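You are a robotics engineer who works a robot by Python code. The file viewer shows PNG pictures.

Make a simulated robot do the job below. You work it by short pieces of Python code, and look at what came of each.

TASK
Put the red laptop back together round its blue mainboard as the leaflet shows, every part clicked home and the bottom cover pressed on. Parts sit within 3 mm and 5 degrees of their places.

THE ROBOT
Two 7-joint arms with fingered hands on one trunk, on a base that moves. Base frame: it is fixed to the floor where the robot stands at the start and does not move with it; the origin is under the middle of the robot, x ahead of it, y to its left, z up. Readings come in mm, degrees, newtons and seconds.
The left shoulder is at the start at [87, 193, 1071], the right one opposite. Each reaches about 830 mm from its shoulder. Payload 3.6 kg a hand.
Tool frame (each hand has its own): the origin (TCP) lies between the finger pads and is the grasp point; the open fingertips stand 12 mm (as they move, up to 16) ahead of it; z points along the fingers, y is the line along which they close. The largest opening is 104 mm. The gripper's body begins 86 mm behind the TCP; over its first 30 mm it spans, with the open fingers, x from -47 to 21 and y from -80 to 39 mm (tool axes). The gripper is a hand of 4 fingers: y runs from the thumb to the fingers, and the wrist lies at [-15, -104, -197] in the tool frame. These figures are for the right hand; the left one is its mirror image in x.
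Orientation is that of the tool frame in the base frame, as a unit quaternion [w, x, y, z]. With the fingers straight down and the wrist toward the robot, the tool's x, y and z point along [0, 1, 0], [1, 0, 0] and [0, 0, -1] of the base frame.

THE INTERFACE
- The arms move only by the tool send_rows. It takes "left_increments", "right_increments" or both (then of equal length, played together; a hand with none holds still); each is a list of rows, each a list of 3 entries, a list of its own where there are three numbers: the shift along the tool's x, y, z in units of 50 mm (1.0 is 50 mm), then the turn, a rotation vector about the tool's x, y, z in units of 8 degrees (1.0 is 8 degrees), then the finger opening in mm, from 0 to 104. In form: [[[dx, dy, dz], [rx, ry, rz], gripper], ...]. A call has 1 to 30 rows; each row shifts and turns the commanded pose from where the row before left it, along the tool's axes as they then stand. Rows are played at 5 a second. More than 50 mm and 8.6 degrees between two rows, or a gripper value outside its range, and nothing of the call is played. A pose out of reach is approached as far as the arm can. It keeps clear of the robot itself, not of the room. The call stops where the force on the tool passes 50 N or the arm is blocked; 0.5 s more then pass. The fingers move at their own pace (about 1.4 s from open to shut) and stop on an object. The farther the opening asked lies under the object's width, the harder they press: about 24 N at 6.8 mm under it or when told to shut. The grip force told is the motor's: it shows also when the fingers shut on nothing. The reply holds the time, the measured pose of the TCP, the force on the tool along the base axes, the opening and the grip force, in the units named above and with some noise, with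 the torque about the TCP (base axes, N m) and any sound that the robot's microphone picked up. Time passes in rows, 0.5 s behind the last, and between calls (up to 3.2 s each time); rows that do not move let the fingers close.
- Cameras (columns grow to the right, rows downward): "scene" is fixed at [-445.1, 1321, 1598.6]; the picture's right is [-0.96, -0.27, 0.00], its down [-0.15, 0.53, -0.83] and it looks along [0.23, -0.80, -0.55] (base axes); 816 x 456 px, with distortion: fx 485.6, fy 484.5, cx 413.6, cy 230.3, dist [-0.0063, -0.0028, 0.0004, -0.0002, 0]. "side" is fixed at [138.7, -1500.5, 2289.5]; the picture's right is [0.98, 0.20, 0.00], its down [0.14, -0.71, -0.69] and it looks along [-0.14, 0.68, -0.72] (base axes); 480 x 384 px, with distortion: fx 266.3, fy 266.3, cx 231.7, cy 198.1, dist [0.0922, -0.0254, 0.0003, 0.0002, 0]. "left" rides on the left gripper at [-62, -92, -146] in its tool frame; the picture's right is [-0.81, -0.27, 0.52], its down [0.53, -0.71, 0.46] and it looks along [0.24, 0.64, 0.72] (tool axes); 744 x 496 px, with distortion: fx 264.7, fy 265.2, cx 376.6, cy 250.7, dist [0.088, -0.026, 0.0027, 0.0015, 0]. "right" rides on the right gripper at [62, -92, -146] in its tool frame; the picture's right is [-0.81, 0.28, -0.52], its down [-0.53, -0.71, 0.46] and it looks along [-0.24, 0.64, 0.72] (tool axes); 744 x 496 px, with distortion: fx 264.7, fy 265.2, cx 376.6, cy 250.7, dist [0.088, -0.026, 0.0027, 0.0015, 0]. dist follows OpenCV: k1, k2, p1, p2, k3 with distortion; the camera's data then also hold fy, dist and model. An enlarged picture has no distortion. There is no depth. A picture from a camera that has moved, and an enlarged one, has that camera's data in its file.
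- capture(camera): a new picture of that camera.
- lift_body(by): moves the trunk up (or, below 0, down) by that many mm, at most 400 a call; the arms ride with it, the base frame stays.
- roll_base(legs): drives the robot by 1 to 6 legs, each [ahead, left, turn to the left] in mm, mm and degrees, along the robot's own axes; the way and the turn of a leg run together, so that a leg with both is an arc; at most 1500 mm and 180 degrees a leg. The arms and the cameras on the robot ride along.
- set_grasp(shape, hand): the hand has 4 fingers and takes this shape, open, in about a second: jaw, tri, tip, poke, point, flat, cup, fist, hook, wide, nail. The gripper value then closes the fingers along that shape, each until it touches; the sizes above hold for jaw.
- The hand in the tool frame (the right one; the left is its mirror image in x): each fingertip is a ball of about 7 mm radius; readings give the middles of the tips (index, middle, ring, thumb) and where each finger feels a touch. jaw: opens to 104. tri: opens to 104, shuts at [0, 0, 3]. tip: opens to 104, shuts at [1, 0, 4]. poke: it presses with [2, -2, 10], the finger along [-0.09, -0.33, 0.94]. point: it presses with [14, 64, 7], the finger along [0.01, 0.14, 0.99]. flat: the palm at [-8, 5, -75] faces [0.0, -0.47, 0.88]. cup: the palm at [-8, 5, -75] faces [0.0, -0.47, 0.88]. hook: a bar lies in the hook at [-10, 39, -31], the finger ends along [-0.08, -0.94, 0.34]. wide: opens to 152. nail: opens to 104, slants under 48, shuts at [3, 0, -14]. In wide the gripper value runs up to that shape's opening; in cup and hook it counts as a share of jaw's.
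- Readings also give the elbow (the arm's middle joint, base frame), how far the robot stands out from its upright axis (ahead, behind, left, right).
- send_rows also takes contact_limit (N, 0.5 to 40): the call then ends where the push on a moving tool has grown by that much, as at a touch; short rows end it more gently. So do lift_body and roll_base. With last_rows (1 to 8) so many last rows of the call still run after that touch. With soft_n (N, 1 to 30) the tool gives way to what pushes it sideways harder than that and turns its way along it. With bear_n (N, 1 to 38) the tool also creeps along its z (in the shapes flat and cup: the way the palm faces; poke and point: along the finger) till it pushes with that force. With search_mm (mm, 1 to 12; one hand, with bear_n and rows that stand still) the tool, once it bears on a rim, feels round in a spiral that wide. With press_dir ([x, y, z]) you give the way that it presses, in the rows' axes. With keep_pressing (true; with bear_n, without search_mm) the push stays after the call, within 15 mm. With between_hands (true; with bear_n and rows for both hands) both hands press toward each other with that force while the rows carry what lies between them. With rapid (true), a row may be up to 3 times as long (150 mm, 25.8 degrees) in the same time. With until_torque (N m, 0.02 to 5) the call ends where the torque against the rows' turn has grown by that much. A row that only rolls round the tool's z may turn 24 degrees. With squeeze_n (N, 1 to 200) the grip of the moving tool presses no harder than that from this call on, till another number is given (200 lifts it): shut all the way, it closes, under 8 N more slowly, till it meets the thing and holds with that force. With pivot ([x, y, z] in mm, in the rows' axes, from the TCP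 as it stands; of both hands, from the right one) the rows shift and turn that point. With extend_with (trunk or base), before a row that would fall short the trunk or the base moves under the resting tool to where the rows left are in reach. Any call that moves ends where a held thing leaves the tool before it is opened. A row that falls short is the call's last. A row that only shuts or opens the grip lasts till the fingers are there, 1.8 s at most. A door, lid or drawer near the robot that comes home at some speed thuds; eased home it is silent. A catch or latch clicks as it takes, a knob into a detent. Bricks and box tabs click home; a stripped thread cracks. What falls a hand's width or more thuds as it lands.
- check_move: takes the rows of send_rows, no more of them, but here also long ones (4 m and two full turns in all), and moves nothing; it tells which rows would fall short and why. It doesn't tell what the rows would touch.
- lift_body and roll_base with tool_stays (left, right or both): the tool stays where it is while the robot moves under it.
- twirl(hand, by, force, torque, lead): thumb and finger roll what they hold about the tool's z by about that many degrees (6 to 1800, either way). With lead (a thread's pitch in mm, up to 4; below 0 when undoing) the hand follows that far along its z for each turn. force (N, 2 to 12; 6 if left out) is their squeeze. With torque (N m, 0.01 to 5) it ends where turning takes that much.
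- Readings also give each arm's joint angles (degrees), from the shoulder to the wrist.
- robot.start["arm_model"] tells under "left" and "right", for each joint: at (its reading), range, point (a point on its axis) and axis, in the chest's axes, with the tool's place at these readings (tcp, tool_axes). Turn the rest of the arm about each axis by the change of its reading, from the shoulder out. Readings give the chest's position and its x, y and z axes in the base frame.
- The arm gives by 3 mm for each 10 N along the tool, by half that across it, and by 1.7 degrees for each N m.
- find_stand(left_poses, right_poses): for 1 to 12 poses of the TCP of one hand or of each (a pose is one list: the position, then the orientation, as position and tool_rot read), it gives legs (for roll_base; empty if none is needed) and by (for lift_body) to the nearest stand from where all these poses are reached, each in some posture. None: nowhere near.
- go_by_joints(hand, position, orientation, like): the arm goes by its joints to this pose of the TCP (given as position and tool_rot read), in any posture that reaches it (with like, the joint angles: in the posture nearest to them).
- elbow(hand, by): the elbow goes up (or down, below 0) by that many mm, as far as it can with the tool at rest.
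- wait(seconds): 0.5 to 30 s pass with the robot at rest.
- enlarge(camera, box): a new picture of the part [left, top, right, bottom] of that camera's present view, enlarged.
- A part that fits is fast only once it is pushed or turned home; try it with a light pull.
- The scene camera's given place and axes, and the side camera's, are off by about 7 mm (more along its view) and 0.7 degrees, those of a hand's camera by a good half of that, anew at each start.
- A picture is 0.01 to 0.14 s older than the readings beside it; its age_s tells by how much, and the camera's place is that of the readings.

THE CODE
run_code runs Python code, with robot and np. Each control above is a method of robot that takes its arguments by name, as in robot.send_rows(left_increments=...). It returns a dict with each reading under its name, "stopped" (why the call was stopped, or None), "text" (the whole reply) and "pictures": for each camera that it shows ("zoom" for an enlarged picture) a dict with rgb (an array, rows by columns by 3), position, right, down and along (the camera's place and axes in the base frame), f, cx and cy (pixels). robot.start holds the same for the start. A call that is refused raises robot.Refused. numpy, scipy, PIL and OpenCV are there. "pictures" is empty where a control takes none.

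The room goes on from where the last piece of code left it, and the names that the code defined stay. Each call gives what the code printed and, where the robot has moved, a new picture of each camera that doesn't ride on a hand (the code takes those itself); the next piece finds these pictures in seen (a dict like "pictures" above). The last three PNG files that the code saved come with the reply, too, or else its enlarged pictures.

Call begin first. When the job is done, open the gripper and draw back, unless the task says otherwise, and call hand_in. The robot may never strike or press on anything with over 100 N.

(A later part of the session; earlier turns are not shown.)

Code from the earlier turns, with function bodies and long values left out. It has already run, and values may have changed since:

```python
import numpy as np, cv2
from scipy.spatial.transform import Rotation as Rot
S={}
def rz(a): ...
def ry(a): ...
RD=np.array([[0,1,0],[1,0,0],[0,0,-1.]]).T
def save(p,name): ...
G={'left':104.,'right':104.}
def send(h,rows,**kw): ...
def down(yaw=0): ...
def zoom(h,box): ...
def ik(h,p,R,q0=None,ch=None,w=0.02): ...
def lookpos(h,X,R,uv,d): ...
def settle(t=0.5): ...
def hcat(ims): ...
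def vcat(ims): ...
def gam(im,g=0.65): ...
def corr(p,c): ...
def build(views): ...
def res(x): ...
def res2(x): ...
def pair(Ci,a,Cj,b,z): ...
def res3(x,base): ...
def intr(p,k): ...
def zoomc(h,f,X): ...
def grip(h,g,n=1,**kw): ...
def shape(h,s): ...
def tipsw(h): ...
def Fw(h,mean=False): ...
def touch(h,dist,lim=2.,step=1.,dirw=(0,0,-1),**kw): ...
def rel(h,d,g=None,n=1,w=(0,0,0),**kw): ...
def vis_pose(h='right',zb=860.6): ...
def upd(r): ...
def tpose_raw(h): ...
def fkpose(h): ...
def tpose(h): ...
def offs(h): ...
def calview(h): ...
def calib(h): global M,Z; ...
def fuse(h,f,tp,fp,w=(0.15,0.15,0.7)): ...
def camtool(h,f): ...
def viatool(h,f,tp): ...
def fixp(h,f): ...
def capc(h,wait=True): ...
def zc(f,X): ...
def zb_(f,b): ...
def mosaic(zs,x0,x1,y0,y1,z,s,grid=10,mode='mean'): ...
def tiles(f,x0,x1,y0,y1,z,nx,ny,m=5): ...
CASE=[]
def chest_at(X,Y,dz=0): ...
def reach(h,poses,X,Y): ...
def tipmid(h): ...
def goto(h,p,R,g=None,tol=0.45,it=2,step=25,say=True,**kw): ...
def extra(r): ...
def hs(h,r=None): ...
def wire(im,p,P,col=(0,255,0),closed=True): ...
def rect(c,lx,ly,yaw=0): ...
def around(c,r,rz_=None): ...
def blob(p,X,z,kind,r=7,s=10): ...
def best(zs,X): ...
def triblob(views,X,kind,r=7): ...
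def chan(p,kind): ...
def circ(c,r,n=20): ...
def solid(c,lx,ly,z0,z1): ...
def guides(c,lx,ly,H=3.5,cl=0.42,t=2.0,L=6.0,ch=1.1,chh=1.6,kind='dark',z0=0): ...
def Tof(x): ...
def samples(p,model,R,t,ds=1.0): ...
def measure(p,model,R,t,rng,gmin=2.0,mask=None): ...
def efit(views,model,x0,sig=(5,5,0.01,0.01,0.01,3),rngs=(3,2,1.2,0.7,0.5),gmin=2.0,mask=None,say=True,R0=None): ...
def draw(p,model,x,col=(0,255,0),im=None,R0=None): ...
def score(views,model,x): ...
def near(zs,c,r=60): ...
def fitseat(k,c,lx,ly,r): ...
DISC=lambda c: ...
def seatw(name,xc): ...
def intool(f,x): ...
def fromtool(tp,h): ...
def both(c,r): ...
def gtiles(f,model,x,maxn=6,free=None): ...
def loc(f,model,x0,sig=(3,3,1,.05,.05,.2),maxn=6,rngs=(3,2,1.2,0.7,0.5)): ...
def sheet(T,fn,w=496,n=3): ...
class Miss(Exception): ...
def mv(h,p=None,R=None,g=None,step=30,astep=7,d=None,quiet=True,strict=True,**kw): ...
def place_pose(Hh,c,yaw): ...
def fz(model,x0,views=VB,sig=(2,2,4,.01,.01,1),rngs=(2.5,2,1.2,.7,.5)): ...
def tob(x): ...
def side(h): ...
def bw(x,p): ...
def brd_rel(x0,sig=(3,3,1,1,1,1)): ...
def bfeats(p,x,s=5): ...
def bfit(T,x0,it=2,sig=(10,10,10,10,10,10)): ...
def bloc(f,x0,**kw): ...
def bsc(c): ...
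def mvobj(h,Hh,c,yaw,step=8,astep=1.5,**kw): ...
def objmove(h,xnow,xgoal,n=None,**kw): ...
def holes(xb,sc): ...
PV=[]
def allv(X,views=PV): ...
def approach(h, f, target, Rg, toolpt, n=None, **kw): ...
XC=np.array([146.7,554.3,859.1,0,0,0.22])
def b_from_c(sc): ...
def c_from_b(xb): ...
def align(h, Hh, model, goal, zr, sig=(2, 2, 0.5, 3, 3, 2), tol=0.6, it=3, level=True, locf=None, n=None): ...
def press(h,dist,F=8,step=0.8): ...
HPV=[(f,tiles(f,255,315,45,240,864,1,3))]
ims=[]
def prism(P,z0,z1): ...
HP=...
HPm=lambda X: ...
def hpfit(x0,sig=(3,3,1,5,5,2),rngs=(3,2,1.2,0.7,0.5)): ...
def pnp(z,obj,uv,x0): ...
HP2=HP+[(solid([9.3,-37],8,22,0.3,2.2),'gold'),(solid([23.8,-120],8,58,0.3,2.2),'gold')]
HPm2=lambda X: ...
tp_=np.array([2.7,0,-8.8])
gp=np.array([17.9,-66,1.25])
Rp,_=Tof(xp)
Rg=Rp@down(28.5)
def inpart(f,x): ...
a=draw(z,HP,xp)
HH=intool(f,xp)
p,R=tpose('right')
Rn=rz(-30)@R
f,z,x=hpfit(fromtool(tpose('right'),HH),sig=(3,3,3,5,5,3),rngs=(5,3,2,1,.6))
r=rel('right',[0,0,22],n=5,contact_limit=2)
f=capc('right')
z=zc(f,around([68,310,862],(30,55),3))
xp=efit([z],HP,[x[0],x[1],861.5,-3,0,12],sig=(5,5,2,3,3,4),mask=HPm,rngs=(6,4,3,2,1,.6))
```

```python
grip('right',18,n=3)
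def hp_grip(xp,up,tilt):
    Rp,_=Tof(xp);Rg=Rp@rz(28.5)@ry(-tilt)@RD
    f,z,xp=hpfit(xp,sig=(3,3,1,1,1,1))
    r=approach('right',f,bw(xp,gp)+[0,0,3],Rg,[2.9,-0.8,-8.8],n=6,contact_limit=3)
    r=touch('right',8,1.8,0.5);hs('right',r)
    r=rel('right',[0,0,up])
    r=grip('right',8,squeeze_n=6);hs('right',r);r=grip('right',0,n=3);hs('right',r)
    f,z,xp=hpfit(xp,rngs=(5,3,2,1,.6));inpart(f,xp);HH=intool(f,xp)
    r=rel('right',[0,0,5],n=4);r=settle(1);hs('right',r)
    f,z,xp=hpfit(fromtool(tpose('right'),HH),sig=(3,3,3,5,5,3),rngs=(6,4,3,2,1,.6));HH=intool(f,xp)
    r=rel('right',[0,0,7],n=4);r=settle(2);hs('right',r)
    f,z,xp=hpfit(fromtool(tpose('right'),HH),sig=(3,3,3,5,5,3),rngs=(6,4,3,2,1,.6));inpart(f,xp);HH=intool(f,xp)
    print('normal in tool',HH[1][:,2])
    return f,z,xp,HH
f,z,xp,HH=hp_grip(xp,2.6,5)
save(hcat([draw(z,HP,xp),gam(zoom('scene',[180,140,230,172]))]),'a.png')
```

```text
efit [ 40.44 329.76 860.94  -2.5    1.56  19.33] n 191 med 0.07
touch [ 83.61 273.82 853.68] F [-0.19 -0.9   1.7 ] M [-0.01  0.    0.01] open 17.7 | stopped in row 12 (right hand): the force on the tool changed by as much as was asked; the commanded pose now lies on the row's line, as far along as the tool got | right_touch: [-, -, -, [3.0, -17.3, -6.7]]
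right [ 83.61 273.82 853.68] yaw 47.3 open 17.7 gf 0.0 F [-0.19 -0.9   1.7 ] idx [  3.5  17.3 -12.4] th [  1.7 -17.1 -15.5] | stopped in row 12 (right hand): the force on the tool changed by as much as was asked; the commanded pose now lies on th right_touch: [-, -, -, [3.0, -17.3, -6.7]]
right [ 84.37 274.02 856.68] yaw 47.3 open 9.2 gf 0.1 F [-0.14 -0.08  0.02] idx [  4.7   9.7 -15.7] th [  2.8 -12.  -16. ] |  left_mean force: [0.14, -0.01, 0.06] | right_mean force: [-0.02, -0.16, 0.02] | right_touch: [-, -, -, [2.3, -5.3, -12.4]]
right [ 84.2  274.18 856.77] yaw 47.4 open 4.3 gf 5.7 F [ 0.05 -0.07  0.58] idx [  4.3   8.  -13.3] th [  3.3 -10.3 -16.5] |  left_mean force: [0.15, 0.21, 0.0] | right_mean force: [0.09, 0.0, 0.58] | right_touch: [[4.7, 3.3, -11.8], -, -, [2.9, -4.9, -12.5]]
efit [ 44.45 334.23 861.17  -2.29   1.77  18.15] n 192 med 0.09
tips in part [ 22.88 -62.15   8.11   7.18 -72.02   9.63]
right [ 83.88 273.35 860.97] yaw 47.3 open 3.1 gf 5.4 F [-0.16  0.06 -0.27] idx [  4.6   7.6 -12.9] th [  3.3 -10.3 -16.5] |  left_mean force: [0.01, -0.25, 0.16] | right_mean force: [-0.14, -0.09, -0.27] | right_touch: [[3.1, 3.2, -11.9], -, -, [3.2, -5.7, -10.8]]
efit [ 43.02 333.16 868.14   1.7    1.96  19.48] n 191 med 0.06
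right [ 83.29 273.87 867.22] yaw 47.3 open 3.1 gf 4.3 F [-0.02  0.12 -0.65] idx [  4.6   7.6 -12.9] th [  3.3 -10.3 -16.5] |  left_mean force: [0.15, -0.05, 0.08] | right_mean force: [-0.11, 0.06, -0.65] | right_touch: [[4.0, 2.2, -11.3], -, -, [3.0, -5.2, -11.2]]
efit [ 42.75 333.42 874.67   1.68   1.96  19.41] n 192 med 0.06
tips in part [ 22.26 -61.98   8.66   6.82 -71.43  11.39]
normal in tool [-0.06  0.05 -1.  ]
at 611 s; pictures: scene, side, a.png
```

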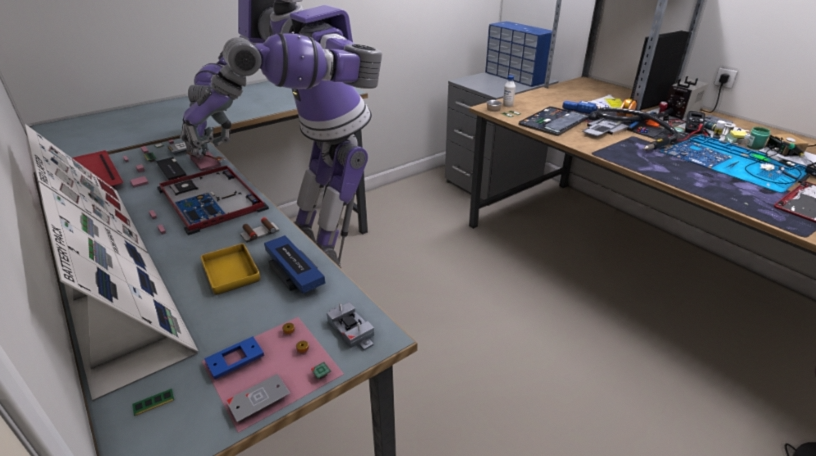

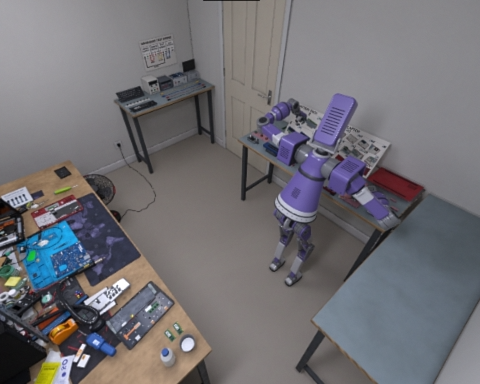

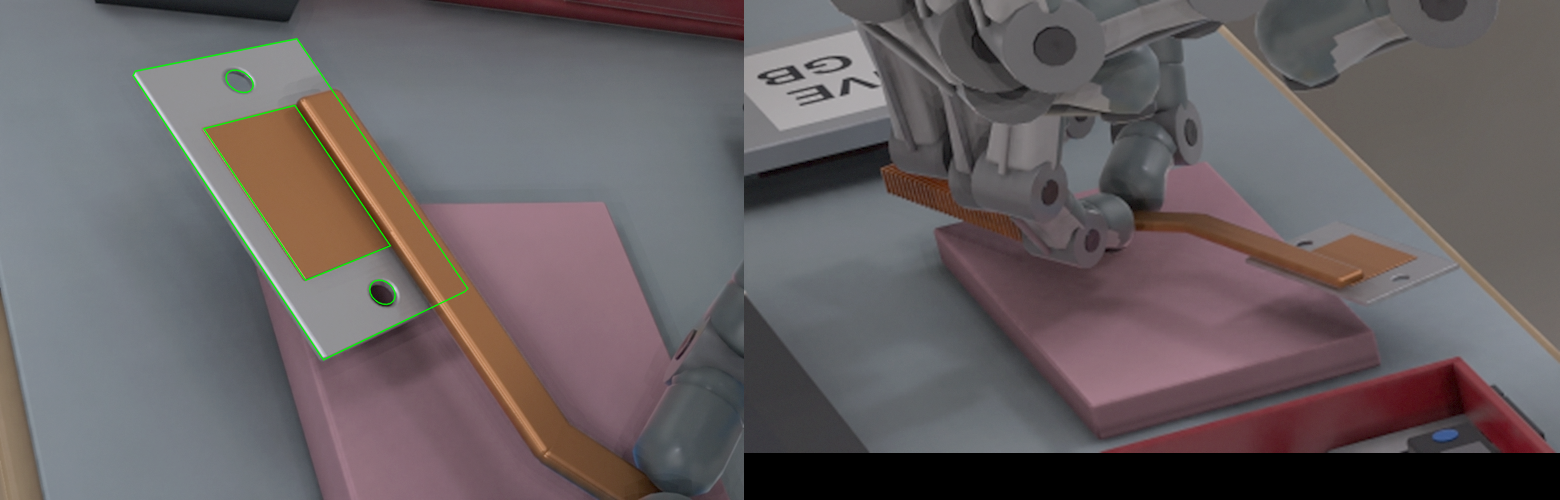

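```python
def mvobjx(h,Hh,x,step=10,astep=2,**kw):
    Ro,t=Tof(x);R=Ro@Hh[1].T;return mv(h,t-R@Hh[0],R,step=step,astep=astep,**kw)
r=rel('right',[0,0,18],n=5)
XB=b_from_c(XC);PIN=np.array([22.05,-45.4,0])
cp=bw(XB,PIN)
mvobjx('right',HH,[120,430,898,0,0,8],step=8)
f,z,xp=hpfit(fromtool(tpose('right'),HH),sig=(3,3,3,5,5,3));HH=intool(f,xp)
mvobjx('right',HH,[cp[0]-1,cp[1],886,-3,0,0.2],step=8)
RL=down(-35);pL=lookpos('left',cp+[0,0,8],RL,(560,260),235);print(pL,ik('left',pL,RL))
mv('left',[190,800,1050],down(-20));mv('left',pL,RL)
def hp2(x0,xb0):
    f=capc('right');g=capc('left',False);out=[]
    for c in (f,g):
        z=zc(c,around(bw(x0,[2,-3,-3]),(20,32),5))
        R,t=Tof(xb0);T=[z]
        for cc in([-10,30,0],[-20,-30,0],[25,10,0]):
            try:T.append(zc(c,[R@(np.array(cc)+[a,b,0])+t for a in(-27,27) for b in(-32,32)]))
            except robot.Refused: pass
        xb=bfit(T,xb0);Rb,tb=Tof(xb)
        zz=dict(z);zz['position']=Rb.T@(z['position']-tb)
        for k in('right','down','along'): zz[k]=Rb.T@z[k]
        out.append((zz,xb))
    Rb,tb=Tof(out[0][1]);Ro,to=Tof(x0);xl=np.r_[Rb.T@(to-tb),np.degrees(Rot.from_matrix(Rb.T@Ro).as_rotvec())]
    xl=efit([o[0] for o in out],HP,xl,sig=(3,3,3,4,4,2),mask=HPm)
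    Rl,tl=Tof(xl);xw=np.r_[Rb@tl+tb,np.degrees(Rot.from_matrix(Rb@Rl).as_rotvec())]
    hl=[bw(xl,[0,s*19,-1.2])-(PIN+[0,s*19,6.8]) for s in(1,-1)];print('holes-tips',hl)
    PM=[(np.vstack([circ(PIN+[0,s*19,0],1.4,10),circ(PIN+[0,s*19,6.8],0.5,10)]),'gold') for s in(1,-1)]
    im=hcat([draw(o[0],HP,xl,im=draw(o[0],PM,np.zeros(6),(255,0,0))) for o in out])
    return f,xw,out[0][1],xl,hl,im
f,xp,xb,xl,hl,im=hp2(fromtool(tpose('right'),HH),XB);HH=intool(f,xp);save(im,'a.png');print(bw(xp,gp),tipsw('right')[[0,3]])
```

```text
efit [113.17 426.94 901.71  11.73 -13.33  13.94] n 166 med 0.06
[294.76 664.7  936.28] (array([ 80.8 ,  51.32, -80.21,  82.51,  79.43, -42.07,  -5.14]), 0.004777603246354159, 61.48824206794919)
bfit [196.09 616.79 862.38  -0.02  -0.02   0.32] 927 med 0.060
bfit [196.09 617.51 861.13  -0.01  -0.08   0.2 ] 993 med 0.050
efit [ 21.09 -45.19  26.44  -1.43 -14.57   0.79] n 377 med 0.07
holes-tips [array([-0.86,  0.18, 17.98]), array([-0.46,  0.19, 18.98])]
[235.48 506.19 896.32] [[242.79 511.29 899.15]
 [228.82 503.15 905.09]]
at 625 s; pictures: scene, side, a.png
```

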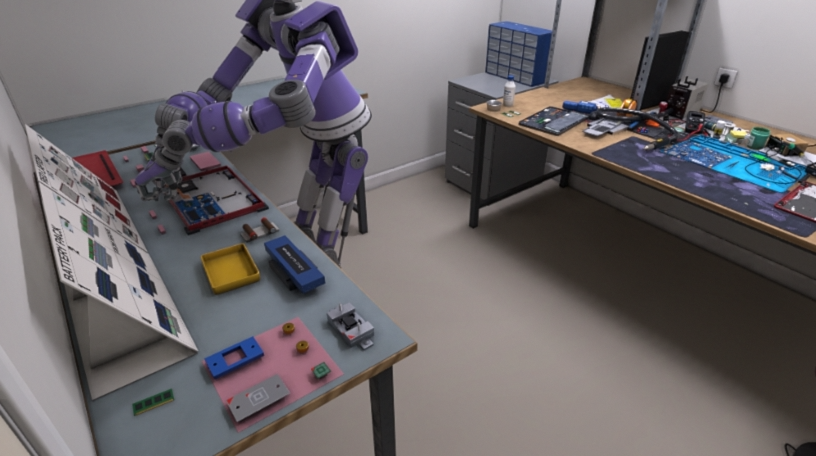

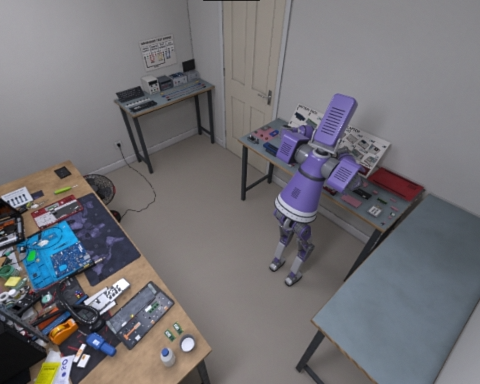

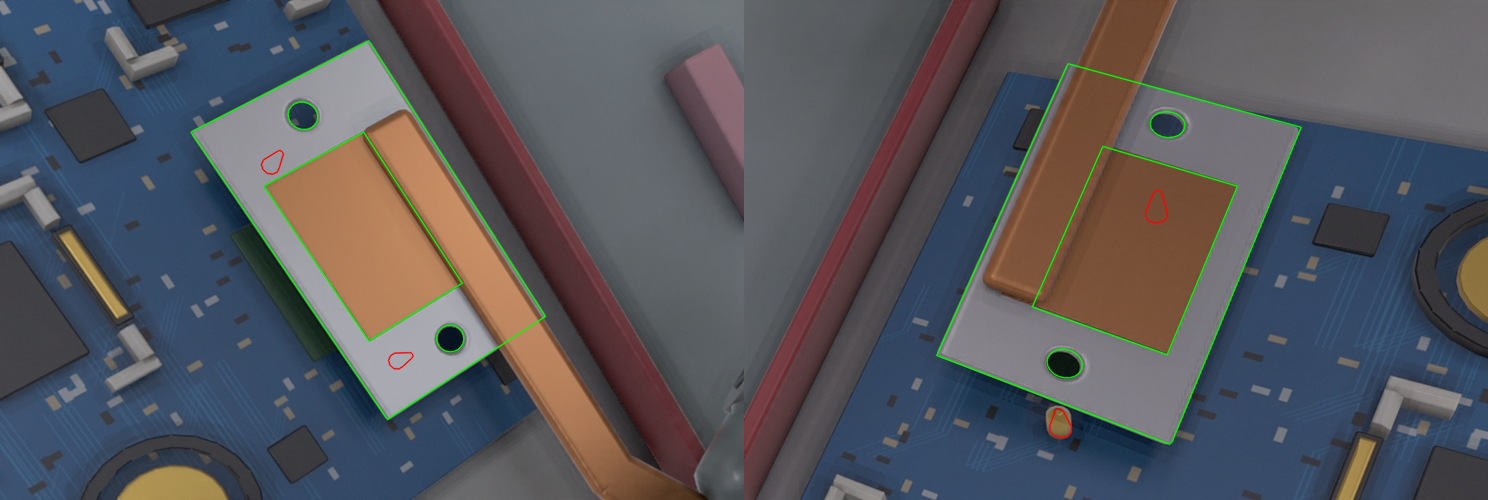

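```python
def hp_goal(xb,hgt,rx_,ry_):
    Rl=Tof([0,0,0,rx_,ry_,0])[0]
    yv=Rl[:,1];Rl=rz(np.degrees(np.arctan2(yv[0],yv[1])))@Rl
    tl=PIN+[0,0,6.8+hgt]-Rl@np.array([0,0,-0.9]);Rb,tb=Tof(xb)
    return np.r_[Rb@tl+tb,np.degrees(Rot.from_matrix(Rb@Rl).as_rotvec())]
for hgt in (8,3):
    r=objmove('right',xp,hp_goal(xb,hgt,-3.5,-14.5),n=8,contact_limit=3);hs('right',r)
    f,xp,xb,xl,hl,im=hp2(fromtool(tpose('right'),HH),XB);HH=intool(f,xp);print(bw(xp,gp),tipsw('right')[[0,3]])
save(im,'a.png')
```

```text
right [236.46 500.15 881.35] yaw 20.1 open 0.2 gf 6.0 F [0.66 0.12 0.  ] idx [  4.6   7.2 -12.8] th [  2.   -9.8 -13.8] |  right_touch: [[1.8, 2.4, -11.7], -, -, [2.5, -5.4, -7.1]]
bfit [196.1  617.47 863.39   0.04  -0.02   0.27] 913 med 0.066
bfit [195.96 617.77 860.94  -0.05  -0.06   0.19] 1063 med 0.053
efit [ 22.52 -46.22  15.6   -3.37 -15.45   0.08] n 377 med 0.08
holes-tips [array([ 0.91, -0.92,  6.54]), array([ 0.66, -0.86,  8.75])]
[235.62 505.77 888.74] [[243.39 510.91 890.94]
 [229.27 503.24 897.13]]
right [236.69 499.84 875.89] yaw 20.4 open 0.2 gf 6.7 F [-0.12 -0.34 -0.1 ] idx [  4.6   7.2 -12.8] th [  2.   -9.8 -13.8] |  right_touch: [[2.8, 2.5, -10.8], -, -, [2.0, -4.6, -6.5]]
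bfit [196.1  616.9  862.98   0.08  -0.01   0.3 ] 939 med 0.073
bfit [196.02 616.92 860.58  -0.01  -0.07   0.19] 1051 med 0.055
efit [ 22.17 -45.89  10.21  -3.92 -14.55   0.47] n 381 med 0.08
holes-tips [array([ 0.43, -0.61,  0.95]), array([ 0.41, -0.52,  3.56])]
[235.81 505.73 883.26] [[243.68 510.67 885.08]
 [229.7  502.97 891.57]]
at 630 s; pictures: scene, side, a.png
```

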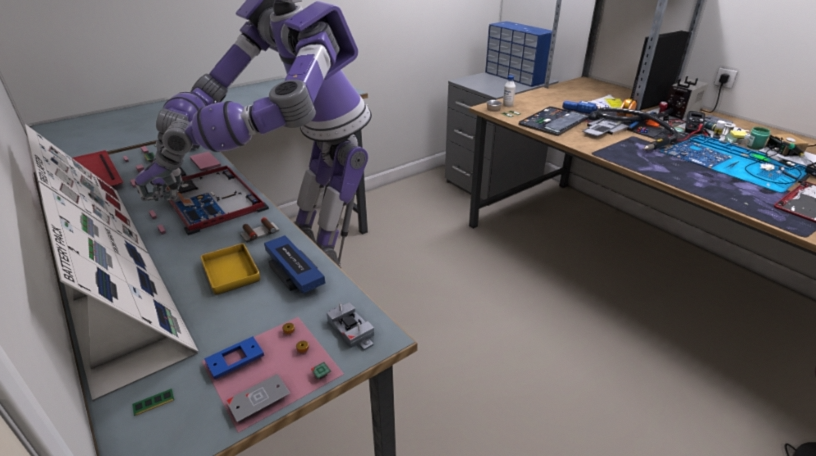

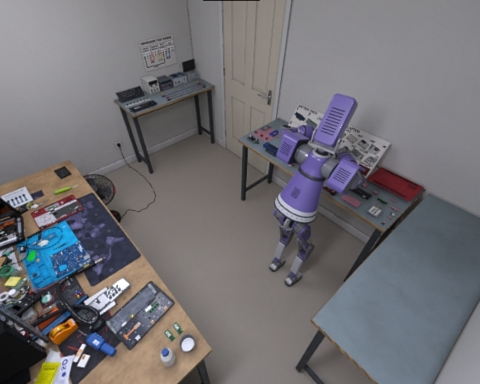

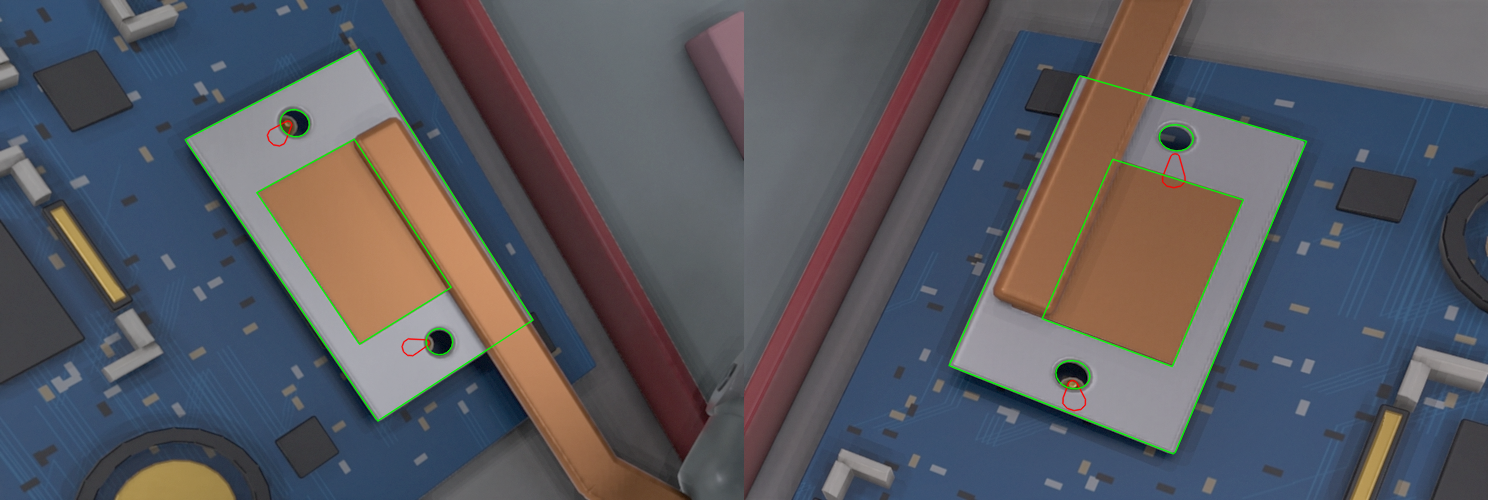

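```python
rel('right',[-0.3,0.4,-1.5],n=3)
r=touch('right',5,2,0.4);hs('right',r)
f,xp,xb,xl,hl,im=hp2(fromtool(tpose('right'),HH),XB);HH=intool(f,xp);print(bw(xp,gp),tipsw('right')[[0,3]])
g=capc('left',False)
save(vcat([im,hcat([gam(zc(g,around([238,505,875],25,8))),gam(zc(f,around([238,505,875],25,8)))])]),'a.png')
```

```text
touch [236.83 501.41 872.56] F [-0.1 -0.7  0.8] M [0.03 0.01 0.03] open 0.2 | stopped in row 9 (right hand): the force on the tool changed by as much as was asked; the commanded pose now lies on the row's line, as far along as the tool got | right_touch: [[3.2, 2.6, -10.9], -, -, [3.4, -4.6, -7.2]]
right [236.83 501.41 872.56] yaw 20.4 open 0.2 gf 6.2 F [-0.1 -0.7  0.8] idx [  4.5   6.4 -12.9] th [  2.   -9.8 -13.8] | stopped in row 9 (right hand): the force on the tool changed by as much as was asked; the commanded pose now lies on the right_touch: [[3.2, 2.6, -10.9], -, -, [3.4, -4.6, -7.2]]
bfit [196.2  616.65 862.52  -0.07  -0.03   0.27] 945 med 0.069
bfit [196.03 616.87 860.63   0.02  -0.05   0.19] 934 med 0.052
efit [ 21.9  -44.82   7.24  -2.99 -15.4    0.66] n 377 med 0.06
holes-tips [array([ 0.09,  0.5 , -1.72]), array([0.26, 0.55, 0.3 ])]
[235.83 506.52 879.38] [[243.11 511.4  881.57]
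 [229.79 504.02 887.71]]
at 633 s; pictures: scene, side, a.png
```

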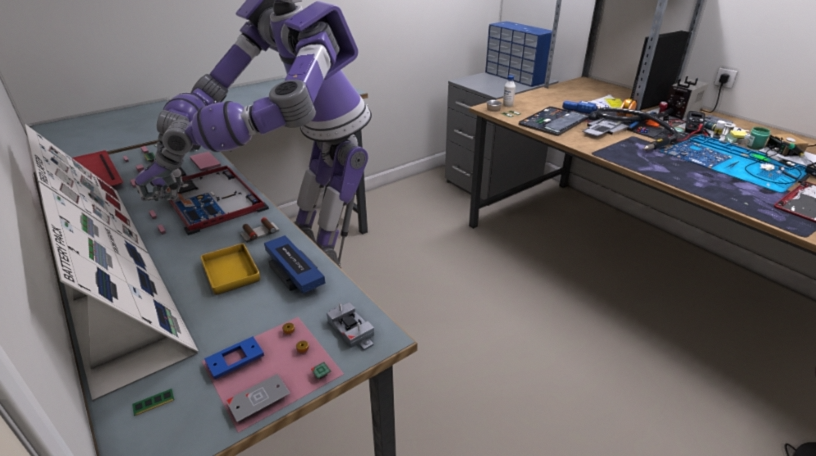

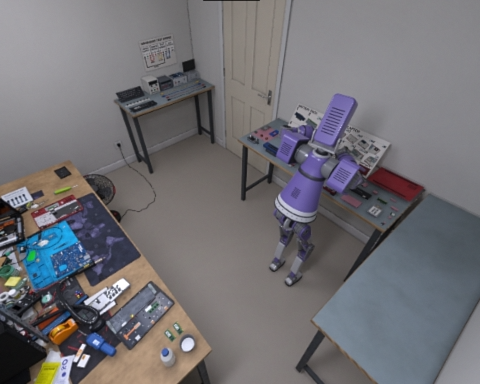

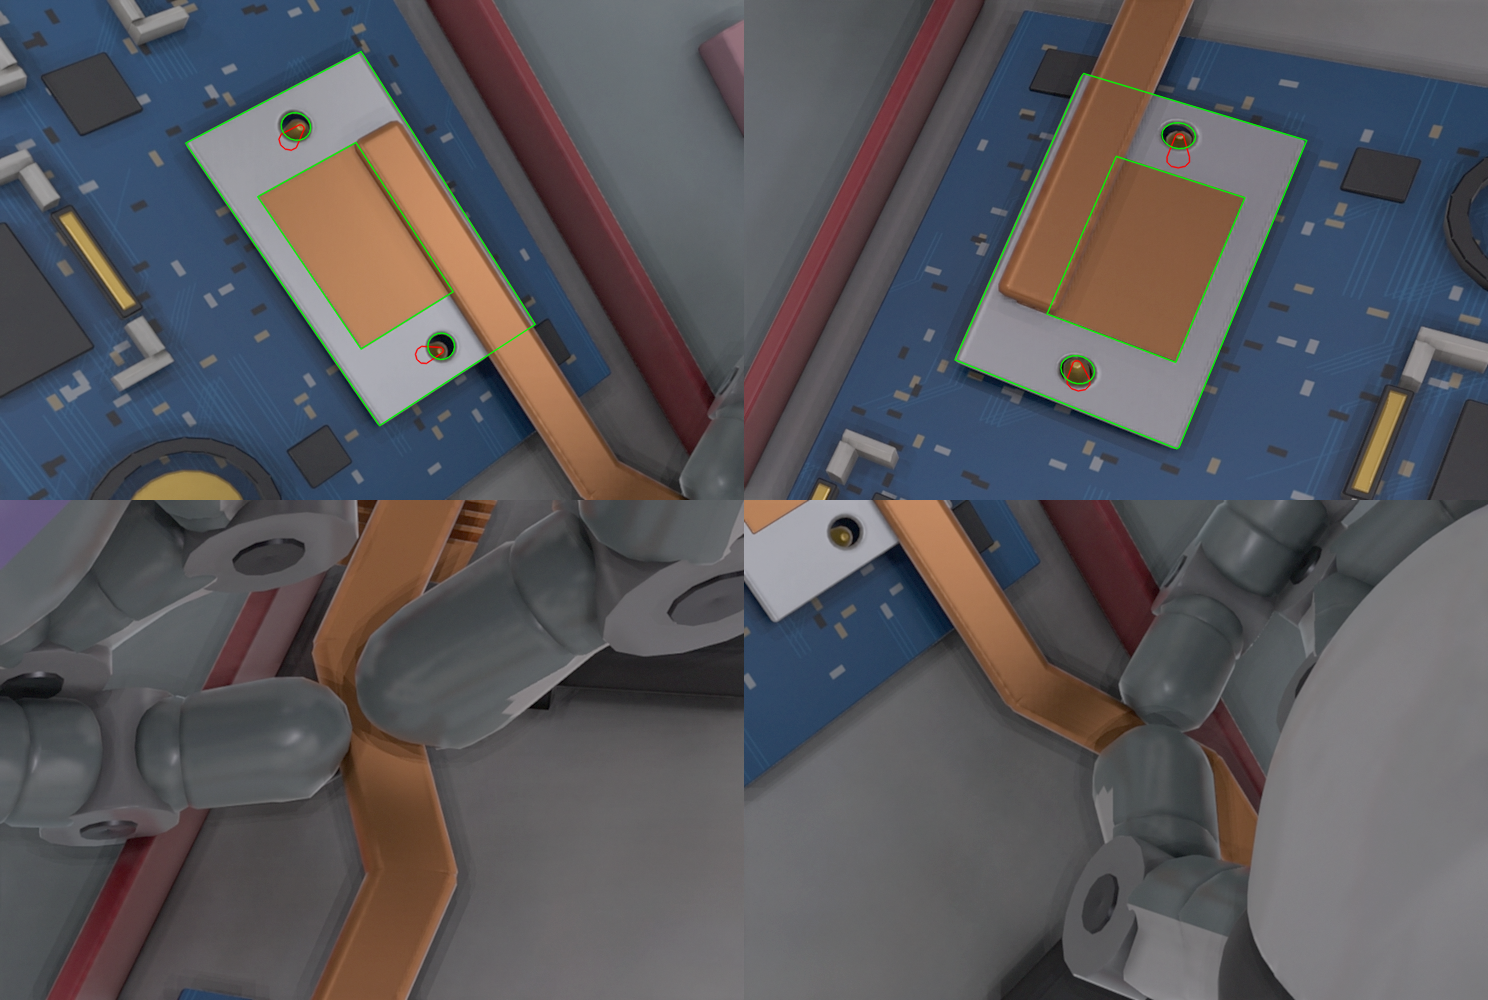

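```python
r=rel('right',[0,-0.4,-2.0],n=5,contact_limit=3.5);hs('right',r)
f,xp,xb,xl,hl,im=hp2(fromtool(tpose('right'),HH),XB);HH=intool(f,xp);print(bw(xp,gp),tipsw('right')[[0,3]],Fw('right',True))
save(im,'a.png')
```

```text
right [236.42 501.53 872.05] yaw 20.5 open 0.2 gf 6.0 F [1.45 1.23 2.4 ] idx [  4.    6.6 -12.9] th [  2.   -9.8 -13.8] |  right_touch: [[2.8, 1.5, -11.5], -, -, [2.5, -4.7, -6.7]]
bfit [196.71 616.97 862.84  -0.02  -0.06   0.24] 882 med 0.068
bfit [196.11 616.86 860.74   0.03  -0.04   0.19] 1025 med 0.054
efit [ 22.14 -44.91   6.77  -3.12 -15.44   0.5 ] n 377 med 0.06
holes-tips [array([ 0.39,  0.4 , -2.23]), array([ 0.44,  0.45, -0.14])]
[236.32 506.69 879.28] [[243.69 511.09 881.65]
 [229.98 504.09 887.7 ]] [1.47 0.66 2.37]
at 635 s; pictures: scene, side, a.png
```

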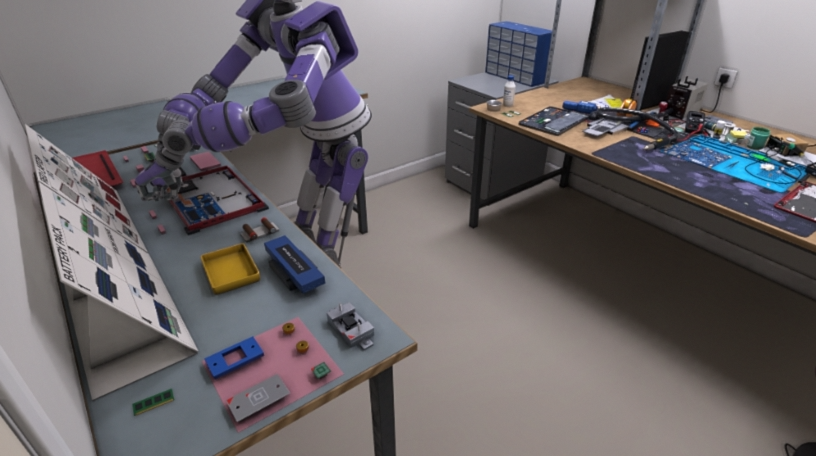

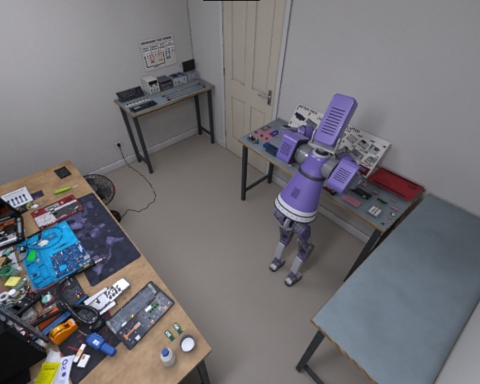

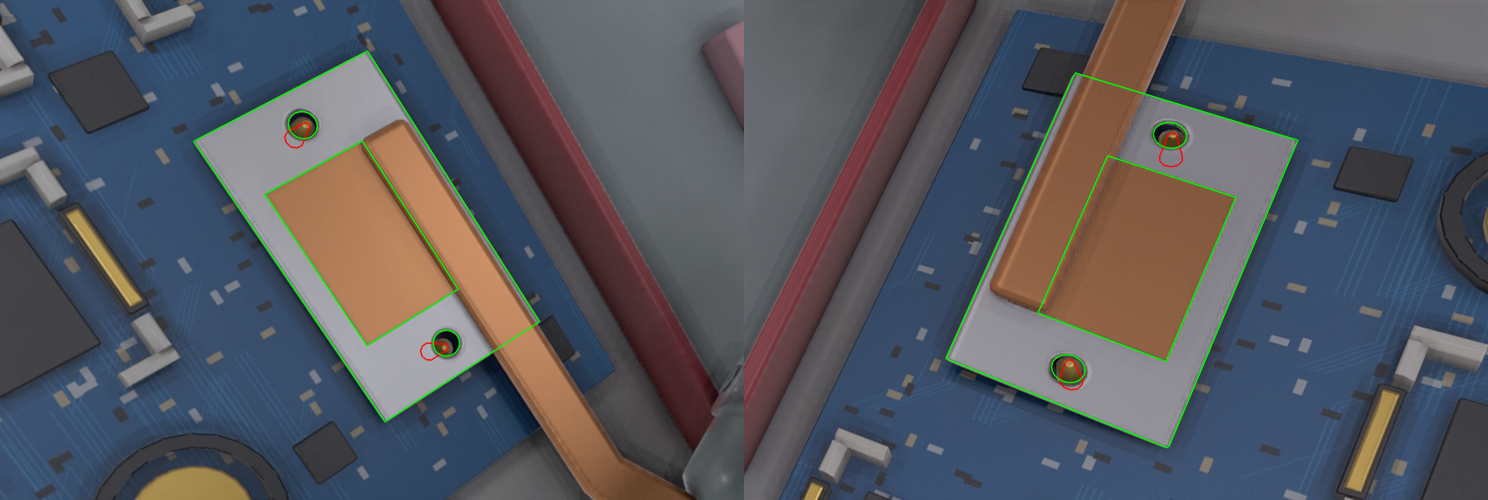

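```python
r=rel('right',[-0.2,0,0.9],n=2);hs('right',r)
r=grip('right',6,n=3);hs('right',r)
r=grip('right',14,n=3);hs('right',r)
f=capc('right');g=capc('left',False)
save(hcat([gam(zc(f,around([225,550,868],(25,45),5))),gam(zc(g,around([225,550,868],(25,45),5)))]),'a.png')
```

```text
right [236.84 501.49 872.32] yaw 20.4 open 0.2 gf 5.4 F [2.03 1.29 3.1 ] idx [  4.    6.6 -12.9] th [  2.   -9.8 -13.8] |  right_touch: [[2.7, 3.2, -11.2], -, -, [1.1, -5.0, -7.0]]
right [235.87 500.61 871.39] yaw 20.4 open 5.2 gf 0.1 F [0.41 0.26 2.56] idx [  4.    9.3 -14.2] th [  3.9 -11.7 -14.6] |  left_mean force: [0.12, 0.12, -0.03] | right_mean force: [0.04, 0.48, 2.56] | right_touch: [[4.4, 21.0, -10.2], -, -, -]
right [235.39 501.19 872.27] yaw 20.5 open 17.0 gf 0.0 F [-1.31 -0.36  2.92] idx [  2.1  16.1 -13.8] th [  3.1 -14.8 -14.4] |  left_mean force: [-0.15, -0.05, -0.31] | right_mean force: [-0.51, -1.26, 2.92] | right_touch: [[2.7, 21.8, -9.1], -, -, -]
at 638 s; pictures: scene, side, a.png
```

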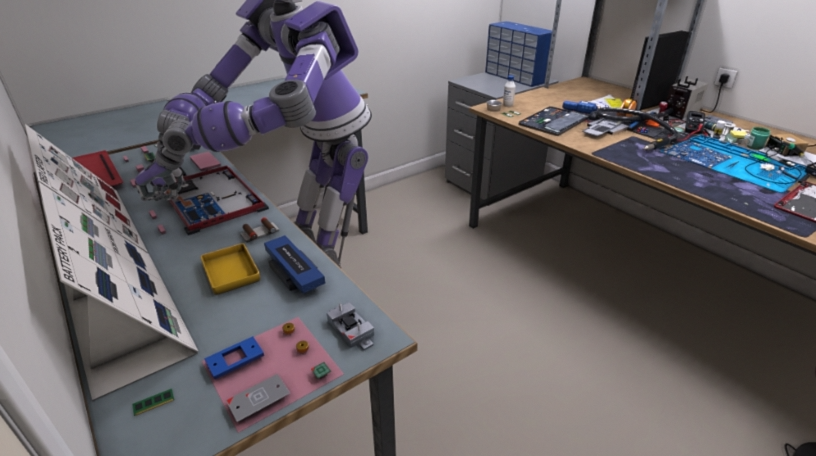

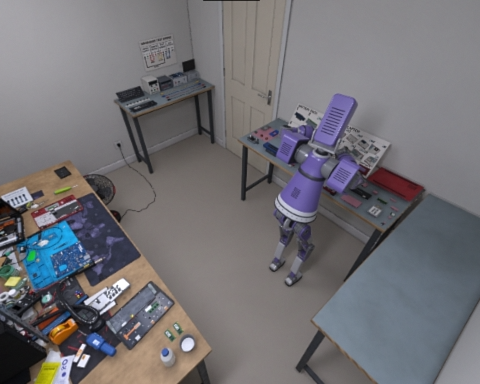

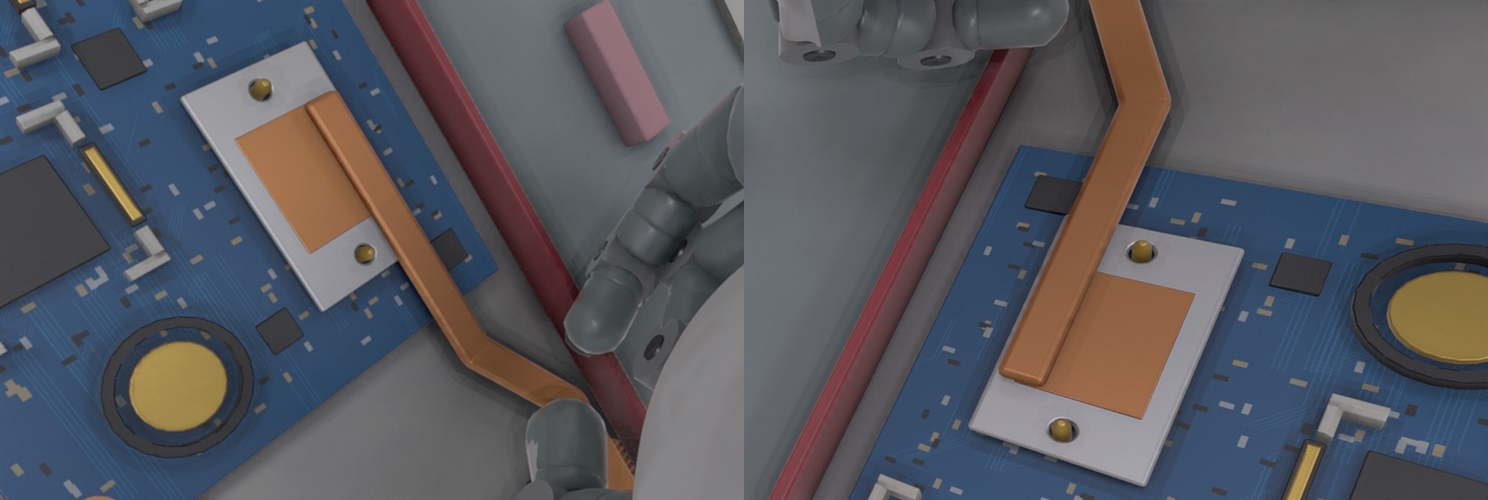

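```python
rel('right',[-1,0,30],n=4)
mv('left',[220,780,1020],down(-20));mv('left',[190,880,1100],down(-10))
mv('right',[240,450,925],down(10))
shape('right','poke');grip('right',104,n=3);print(S['right_fingertips'])
f=capc('right');xb,T=bloc(f,XB)
z=zc(f,around(bw(xb,PIN+[2,-3,3]),(20,32),5));xp=efit([z],HP,np.r_[bw(xb,PIN+[0,0,2.8]),0,0,0.2],sig=(2,2,2,3,3,2),mask=HPm);R_,t_=Tof(xb);print(R_.T@(xp[:3]-t_))
save(hcat([gam(f),gam(zoom('scene',[150,165,220,215]))]),'a.png')
```

```text
[[1.3, -0.1, 3.0], [-8.6, -3.9, -47.2], [-25.6, -7.7, -55.1], [6.0, -3.5, -41.4]]
bfit [195.99 617.12 862.46   0.03   0.08   0.28] 677 med 0.050
efit [218.01 571.32 866.48   0.08   0.63   0.66] n 185 med 0.07
[ 21.79 -45.91   4.08]
at 647 s; pictures: scene, side, a.png
```

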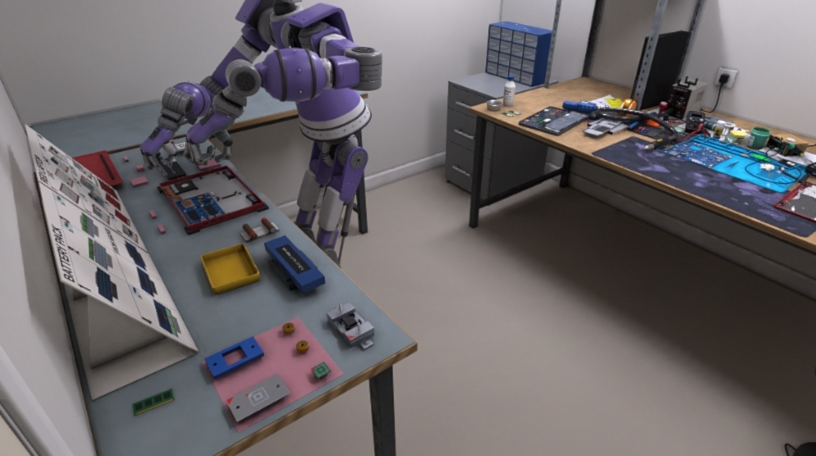

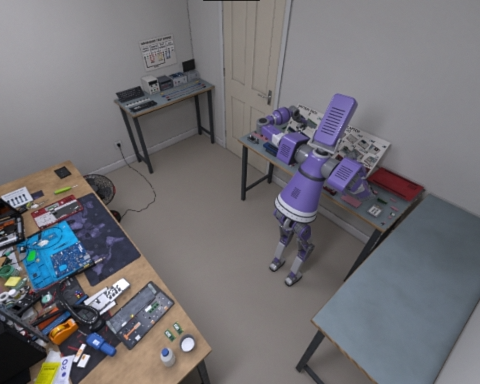

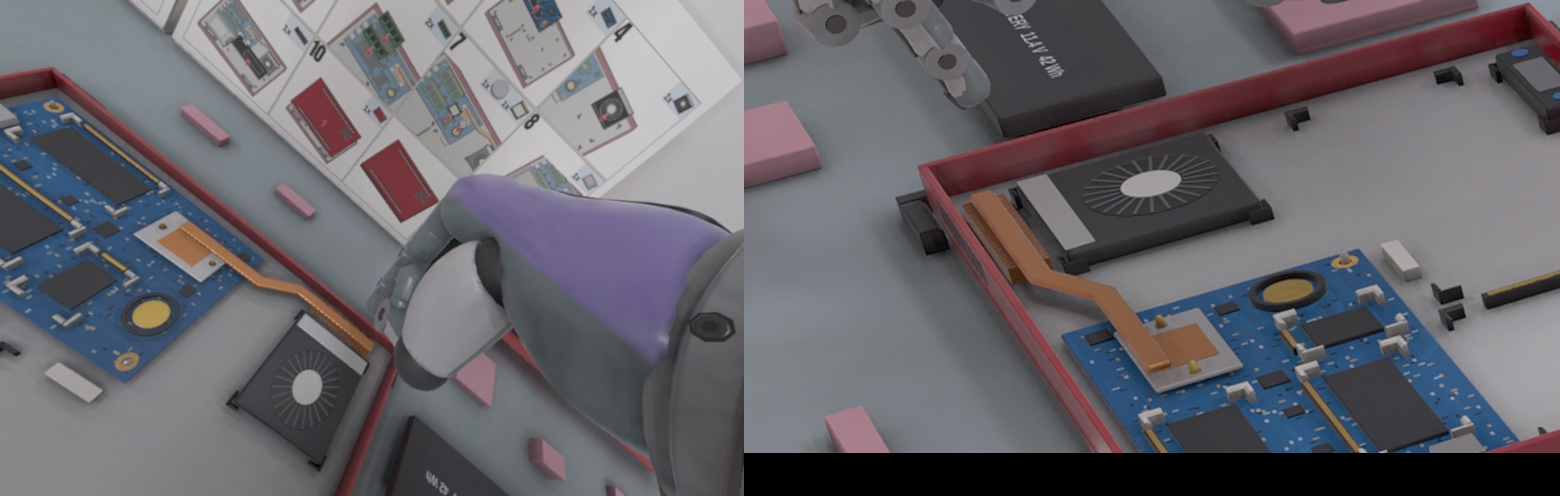

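```python
PK=np.array([1.6,-1.0,10.5])
approach('right',f,bw(xp,[-1,0,25]),down(0),PK)
rel('right',[0,0,-20],n=4)
print(press('right',9,12))
rel('right',[0,0,30],n=4)
```

```text
touch [229.53 571.02 878.12] F [ 0.18 -0.24  0.7 ] M [-0.03 -0.02 -0.02] open 0.1 | stopped in row 10 (right hand): the force on the tool changed by as much as was asked; the commanded pose now lies on the row's line, as far along as the tool got | right_touch: [[0.9, 0.3, 8.7], -, -, -]
   [229.18 570.94 877.6 ] [1.   0.51 2.4 ] right_touch: [[1.8, 1.4, 9.0], -, -, -]
   [229.48 571.23 877.98] [4.46 0.75 4.6 ] right_touch: [[0.2, 0.2, 9.3], -, -, -] | heard: snap
  after [231.94 571.07 876.96] [7.   0.05 3.8 ] right_touch: [[-1.6, -2.2, 8.0], -, -, -]
True
at 657 s; pictures: scene, side
```

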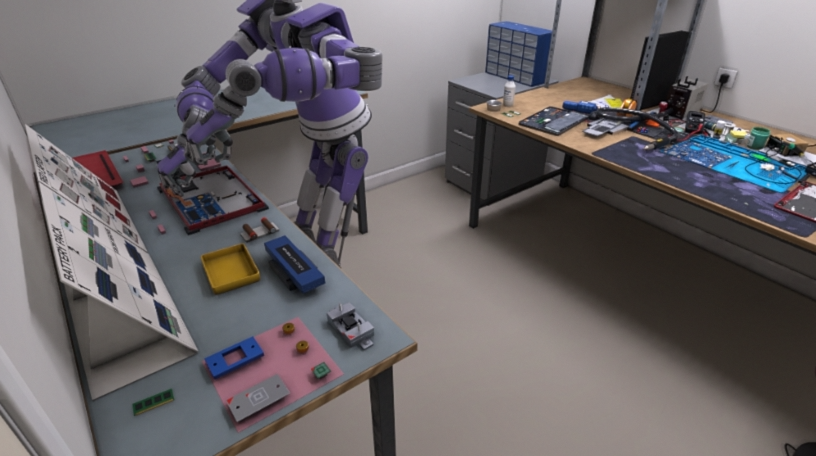

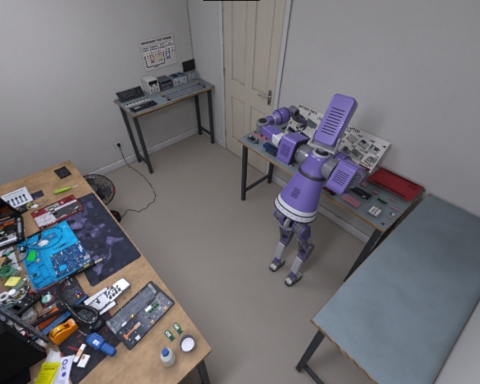

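```python
def rel(h,d,g=None,n=1,w=(0,0,0),**kw):
    p,R=tpose(h);rows=[];d=np.array(d,float)/n;ww=R.T@np.array(w,float)/n;Rs=Rot.from_rotvec(np.radians(ww)).as_matrix()
    for i in range(n):
        rows.append([[float(x) for x in R.T@d/50],[float(x) for x in ww/8],G[h] if g is None else float(g)]);R=R@Rs
    return send(h,rows,**kw)
mv('right',[230,300,950],down(0))
shape('right','nail');grip('right',40,n=3);grip('right',40,n=3);hs('right')
mv('right',[228,128,900],down(0))
f=capc('right');z=zc(f,around([228,128,862],(22,42),3))
vs=allv([228,128,862],PV+HPV)+[z];print(len(vs))
CH=[(rect([-2.2,y,0],14,12),'-green') for y in(-24,-8,8,24)];GO=[(rect([12.6,0,0],4.4,62.6),'red')]
x1=efit(vs,CH,[227.7,128.4,863,0,0,-0.7],sig=(3,3,3,.01,.01,1));x2=efit(vs,GO,[227.7,128.4,862,0,0,-0.7],sig=(3,3,3,.01,.01,1))
a=mosaic([z],205,250,88,170,x2[2],12,5)
# wall top
WT=[(rect([108.5,0,0],3,300),'red')]
for k in(0,1,2,3):
    im=mosaic(CASE[k][1],240,275,520,560,873,8,5,'first');ims=[im] if k==0 else ims+[im]
save(vcat([a,hcat(ims)]),'a.png')
```

```text
right [230.35 300.82 950.52] yaw -0.2 open 40.6 gf 0.1 F [-0.29  0.3  -0.01] idx [  0.3  27.9 -13.6] th [  1.8 -27.5 -14.5] | 
7
efit [227.31 128.31 862.94   0.     0.    -1.  ] n 985 med 0.10
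efit [227.87 128.16 862.2   -0.    -0.    -0.98] n 387 med 0.10
at 666 s; pictures: scene, side, a.png
```

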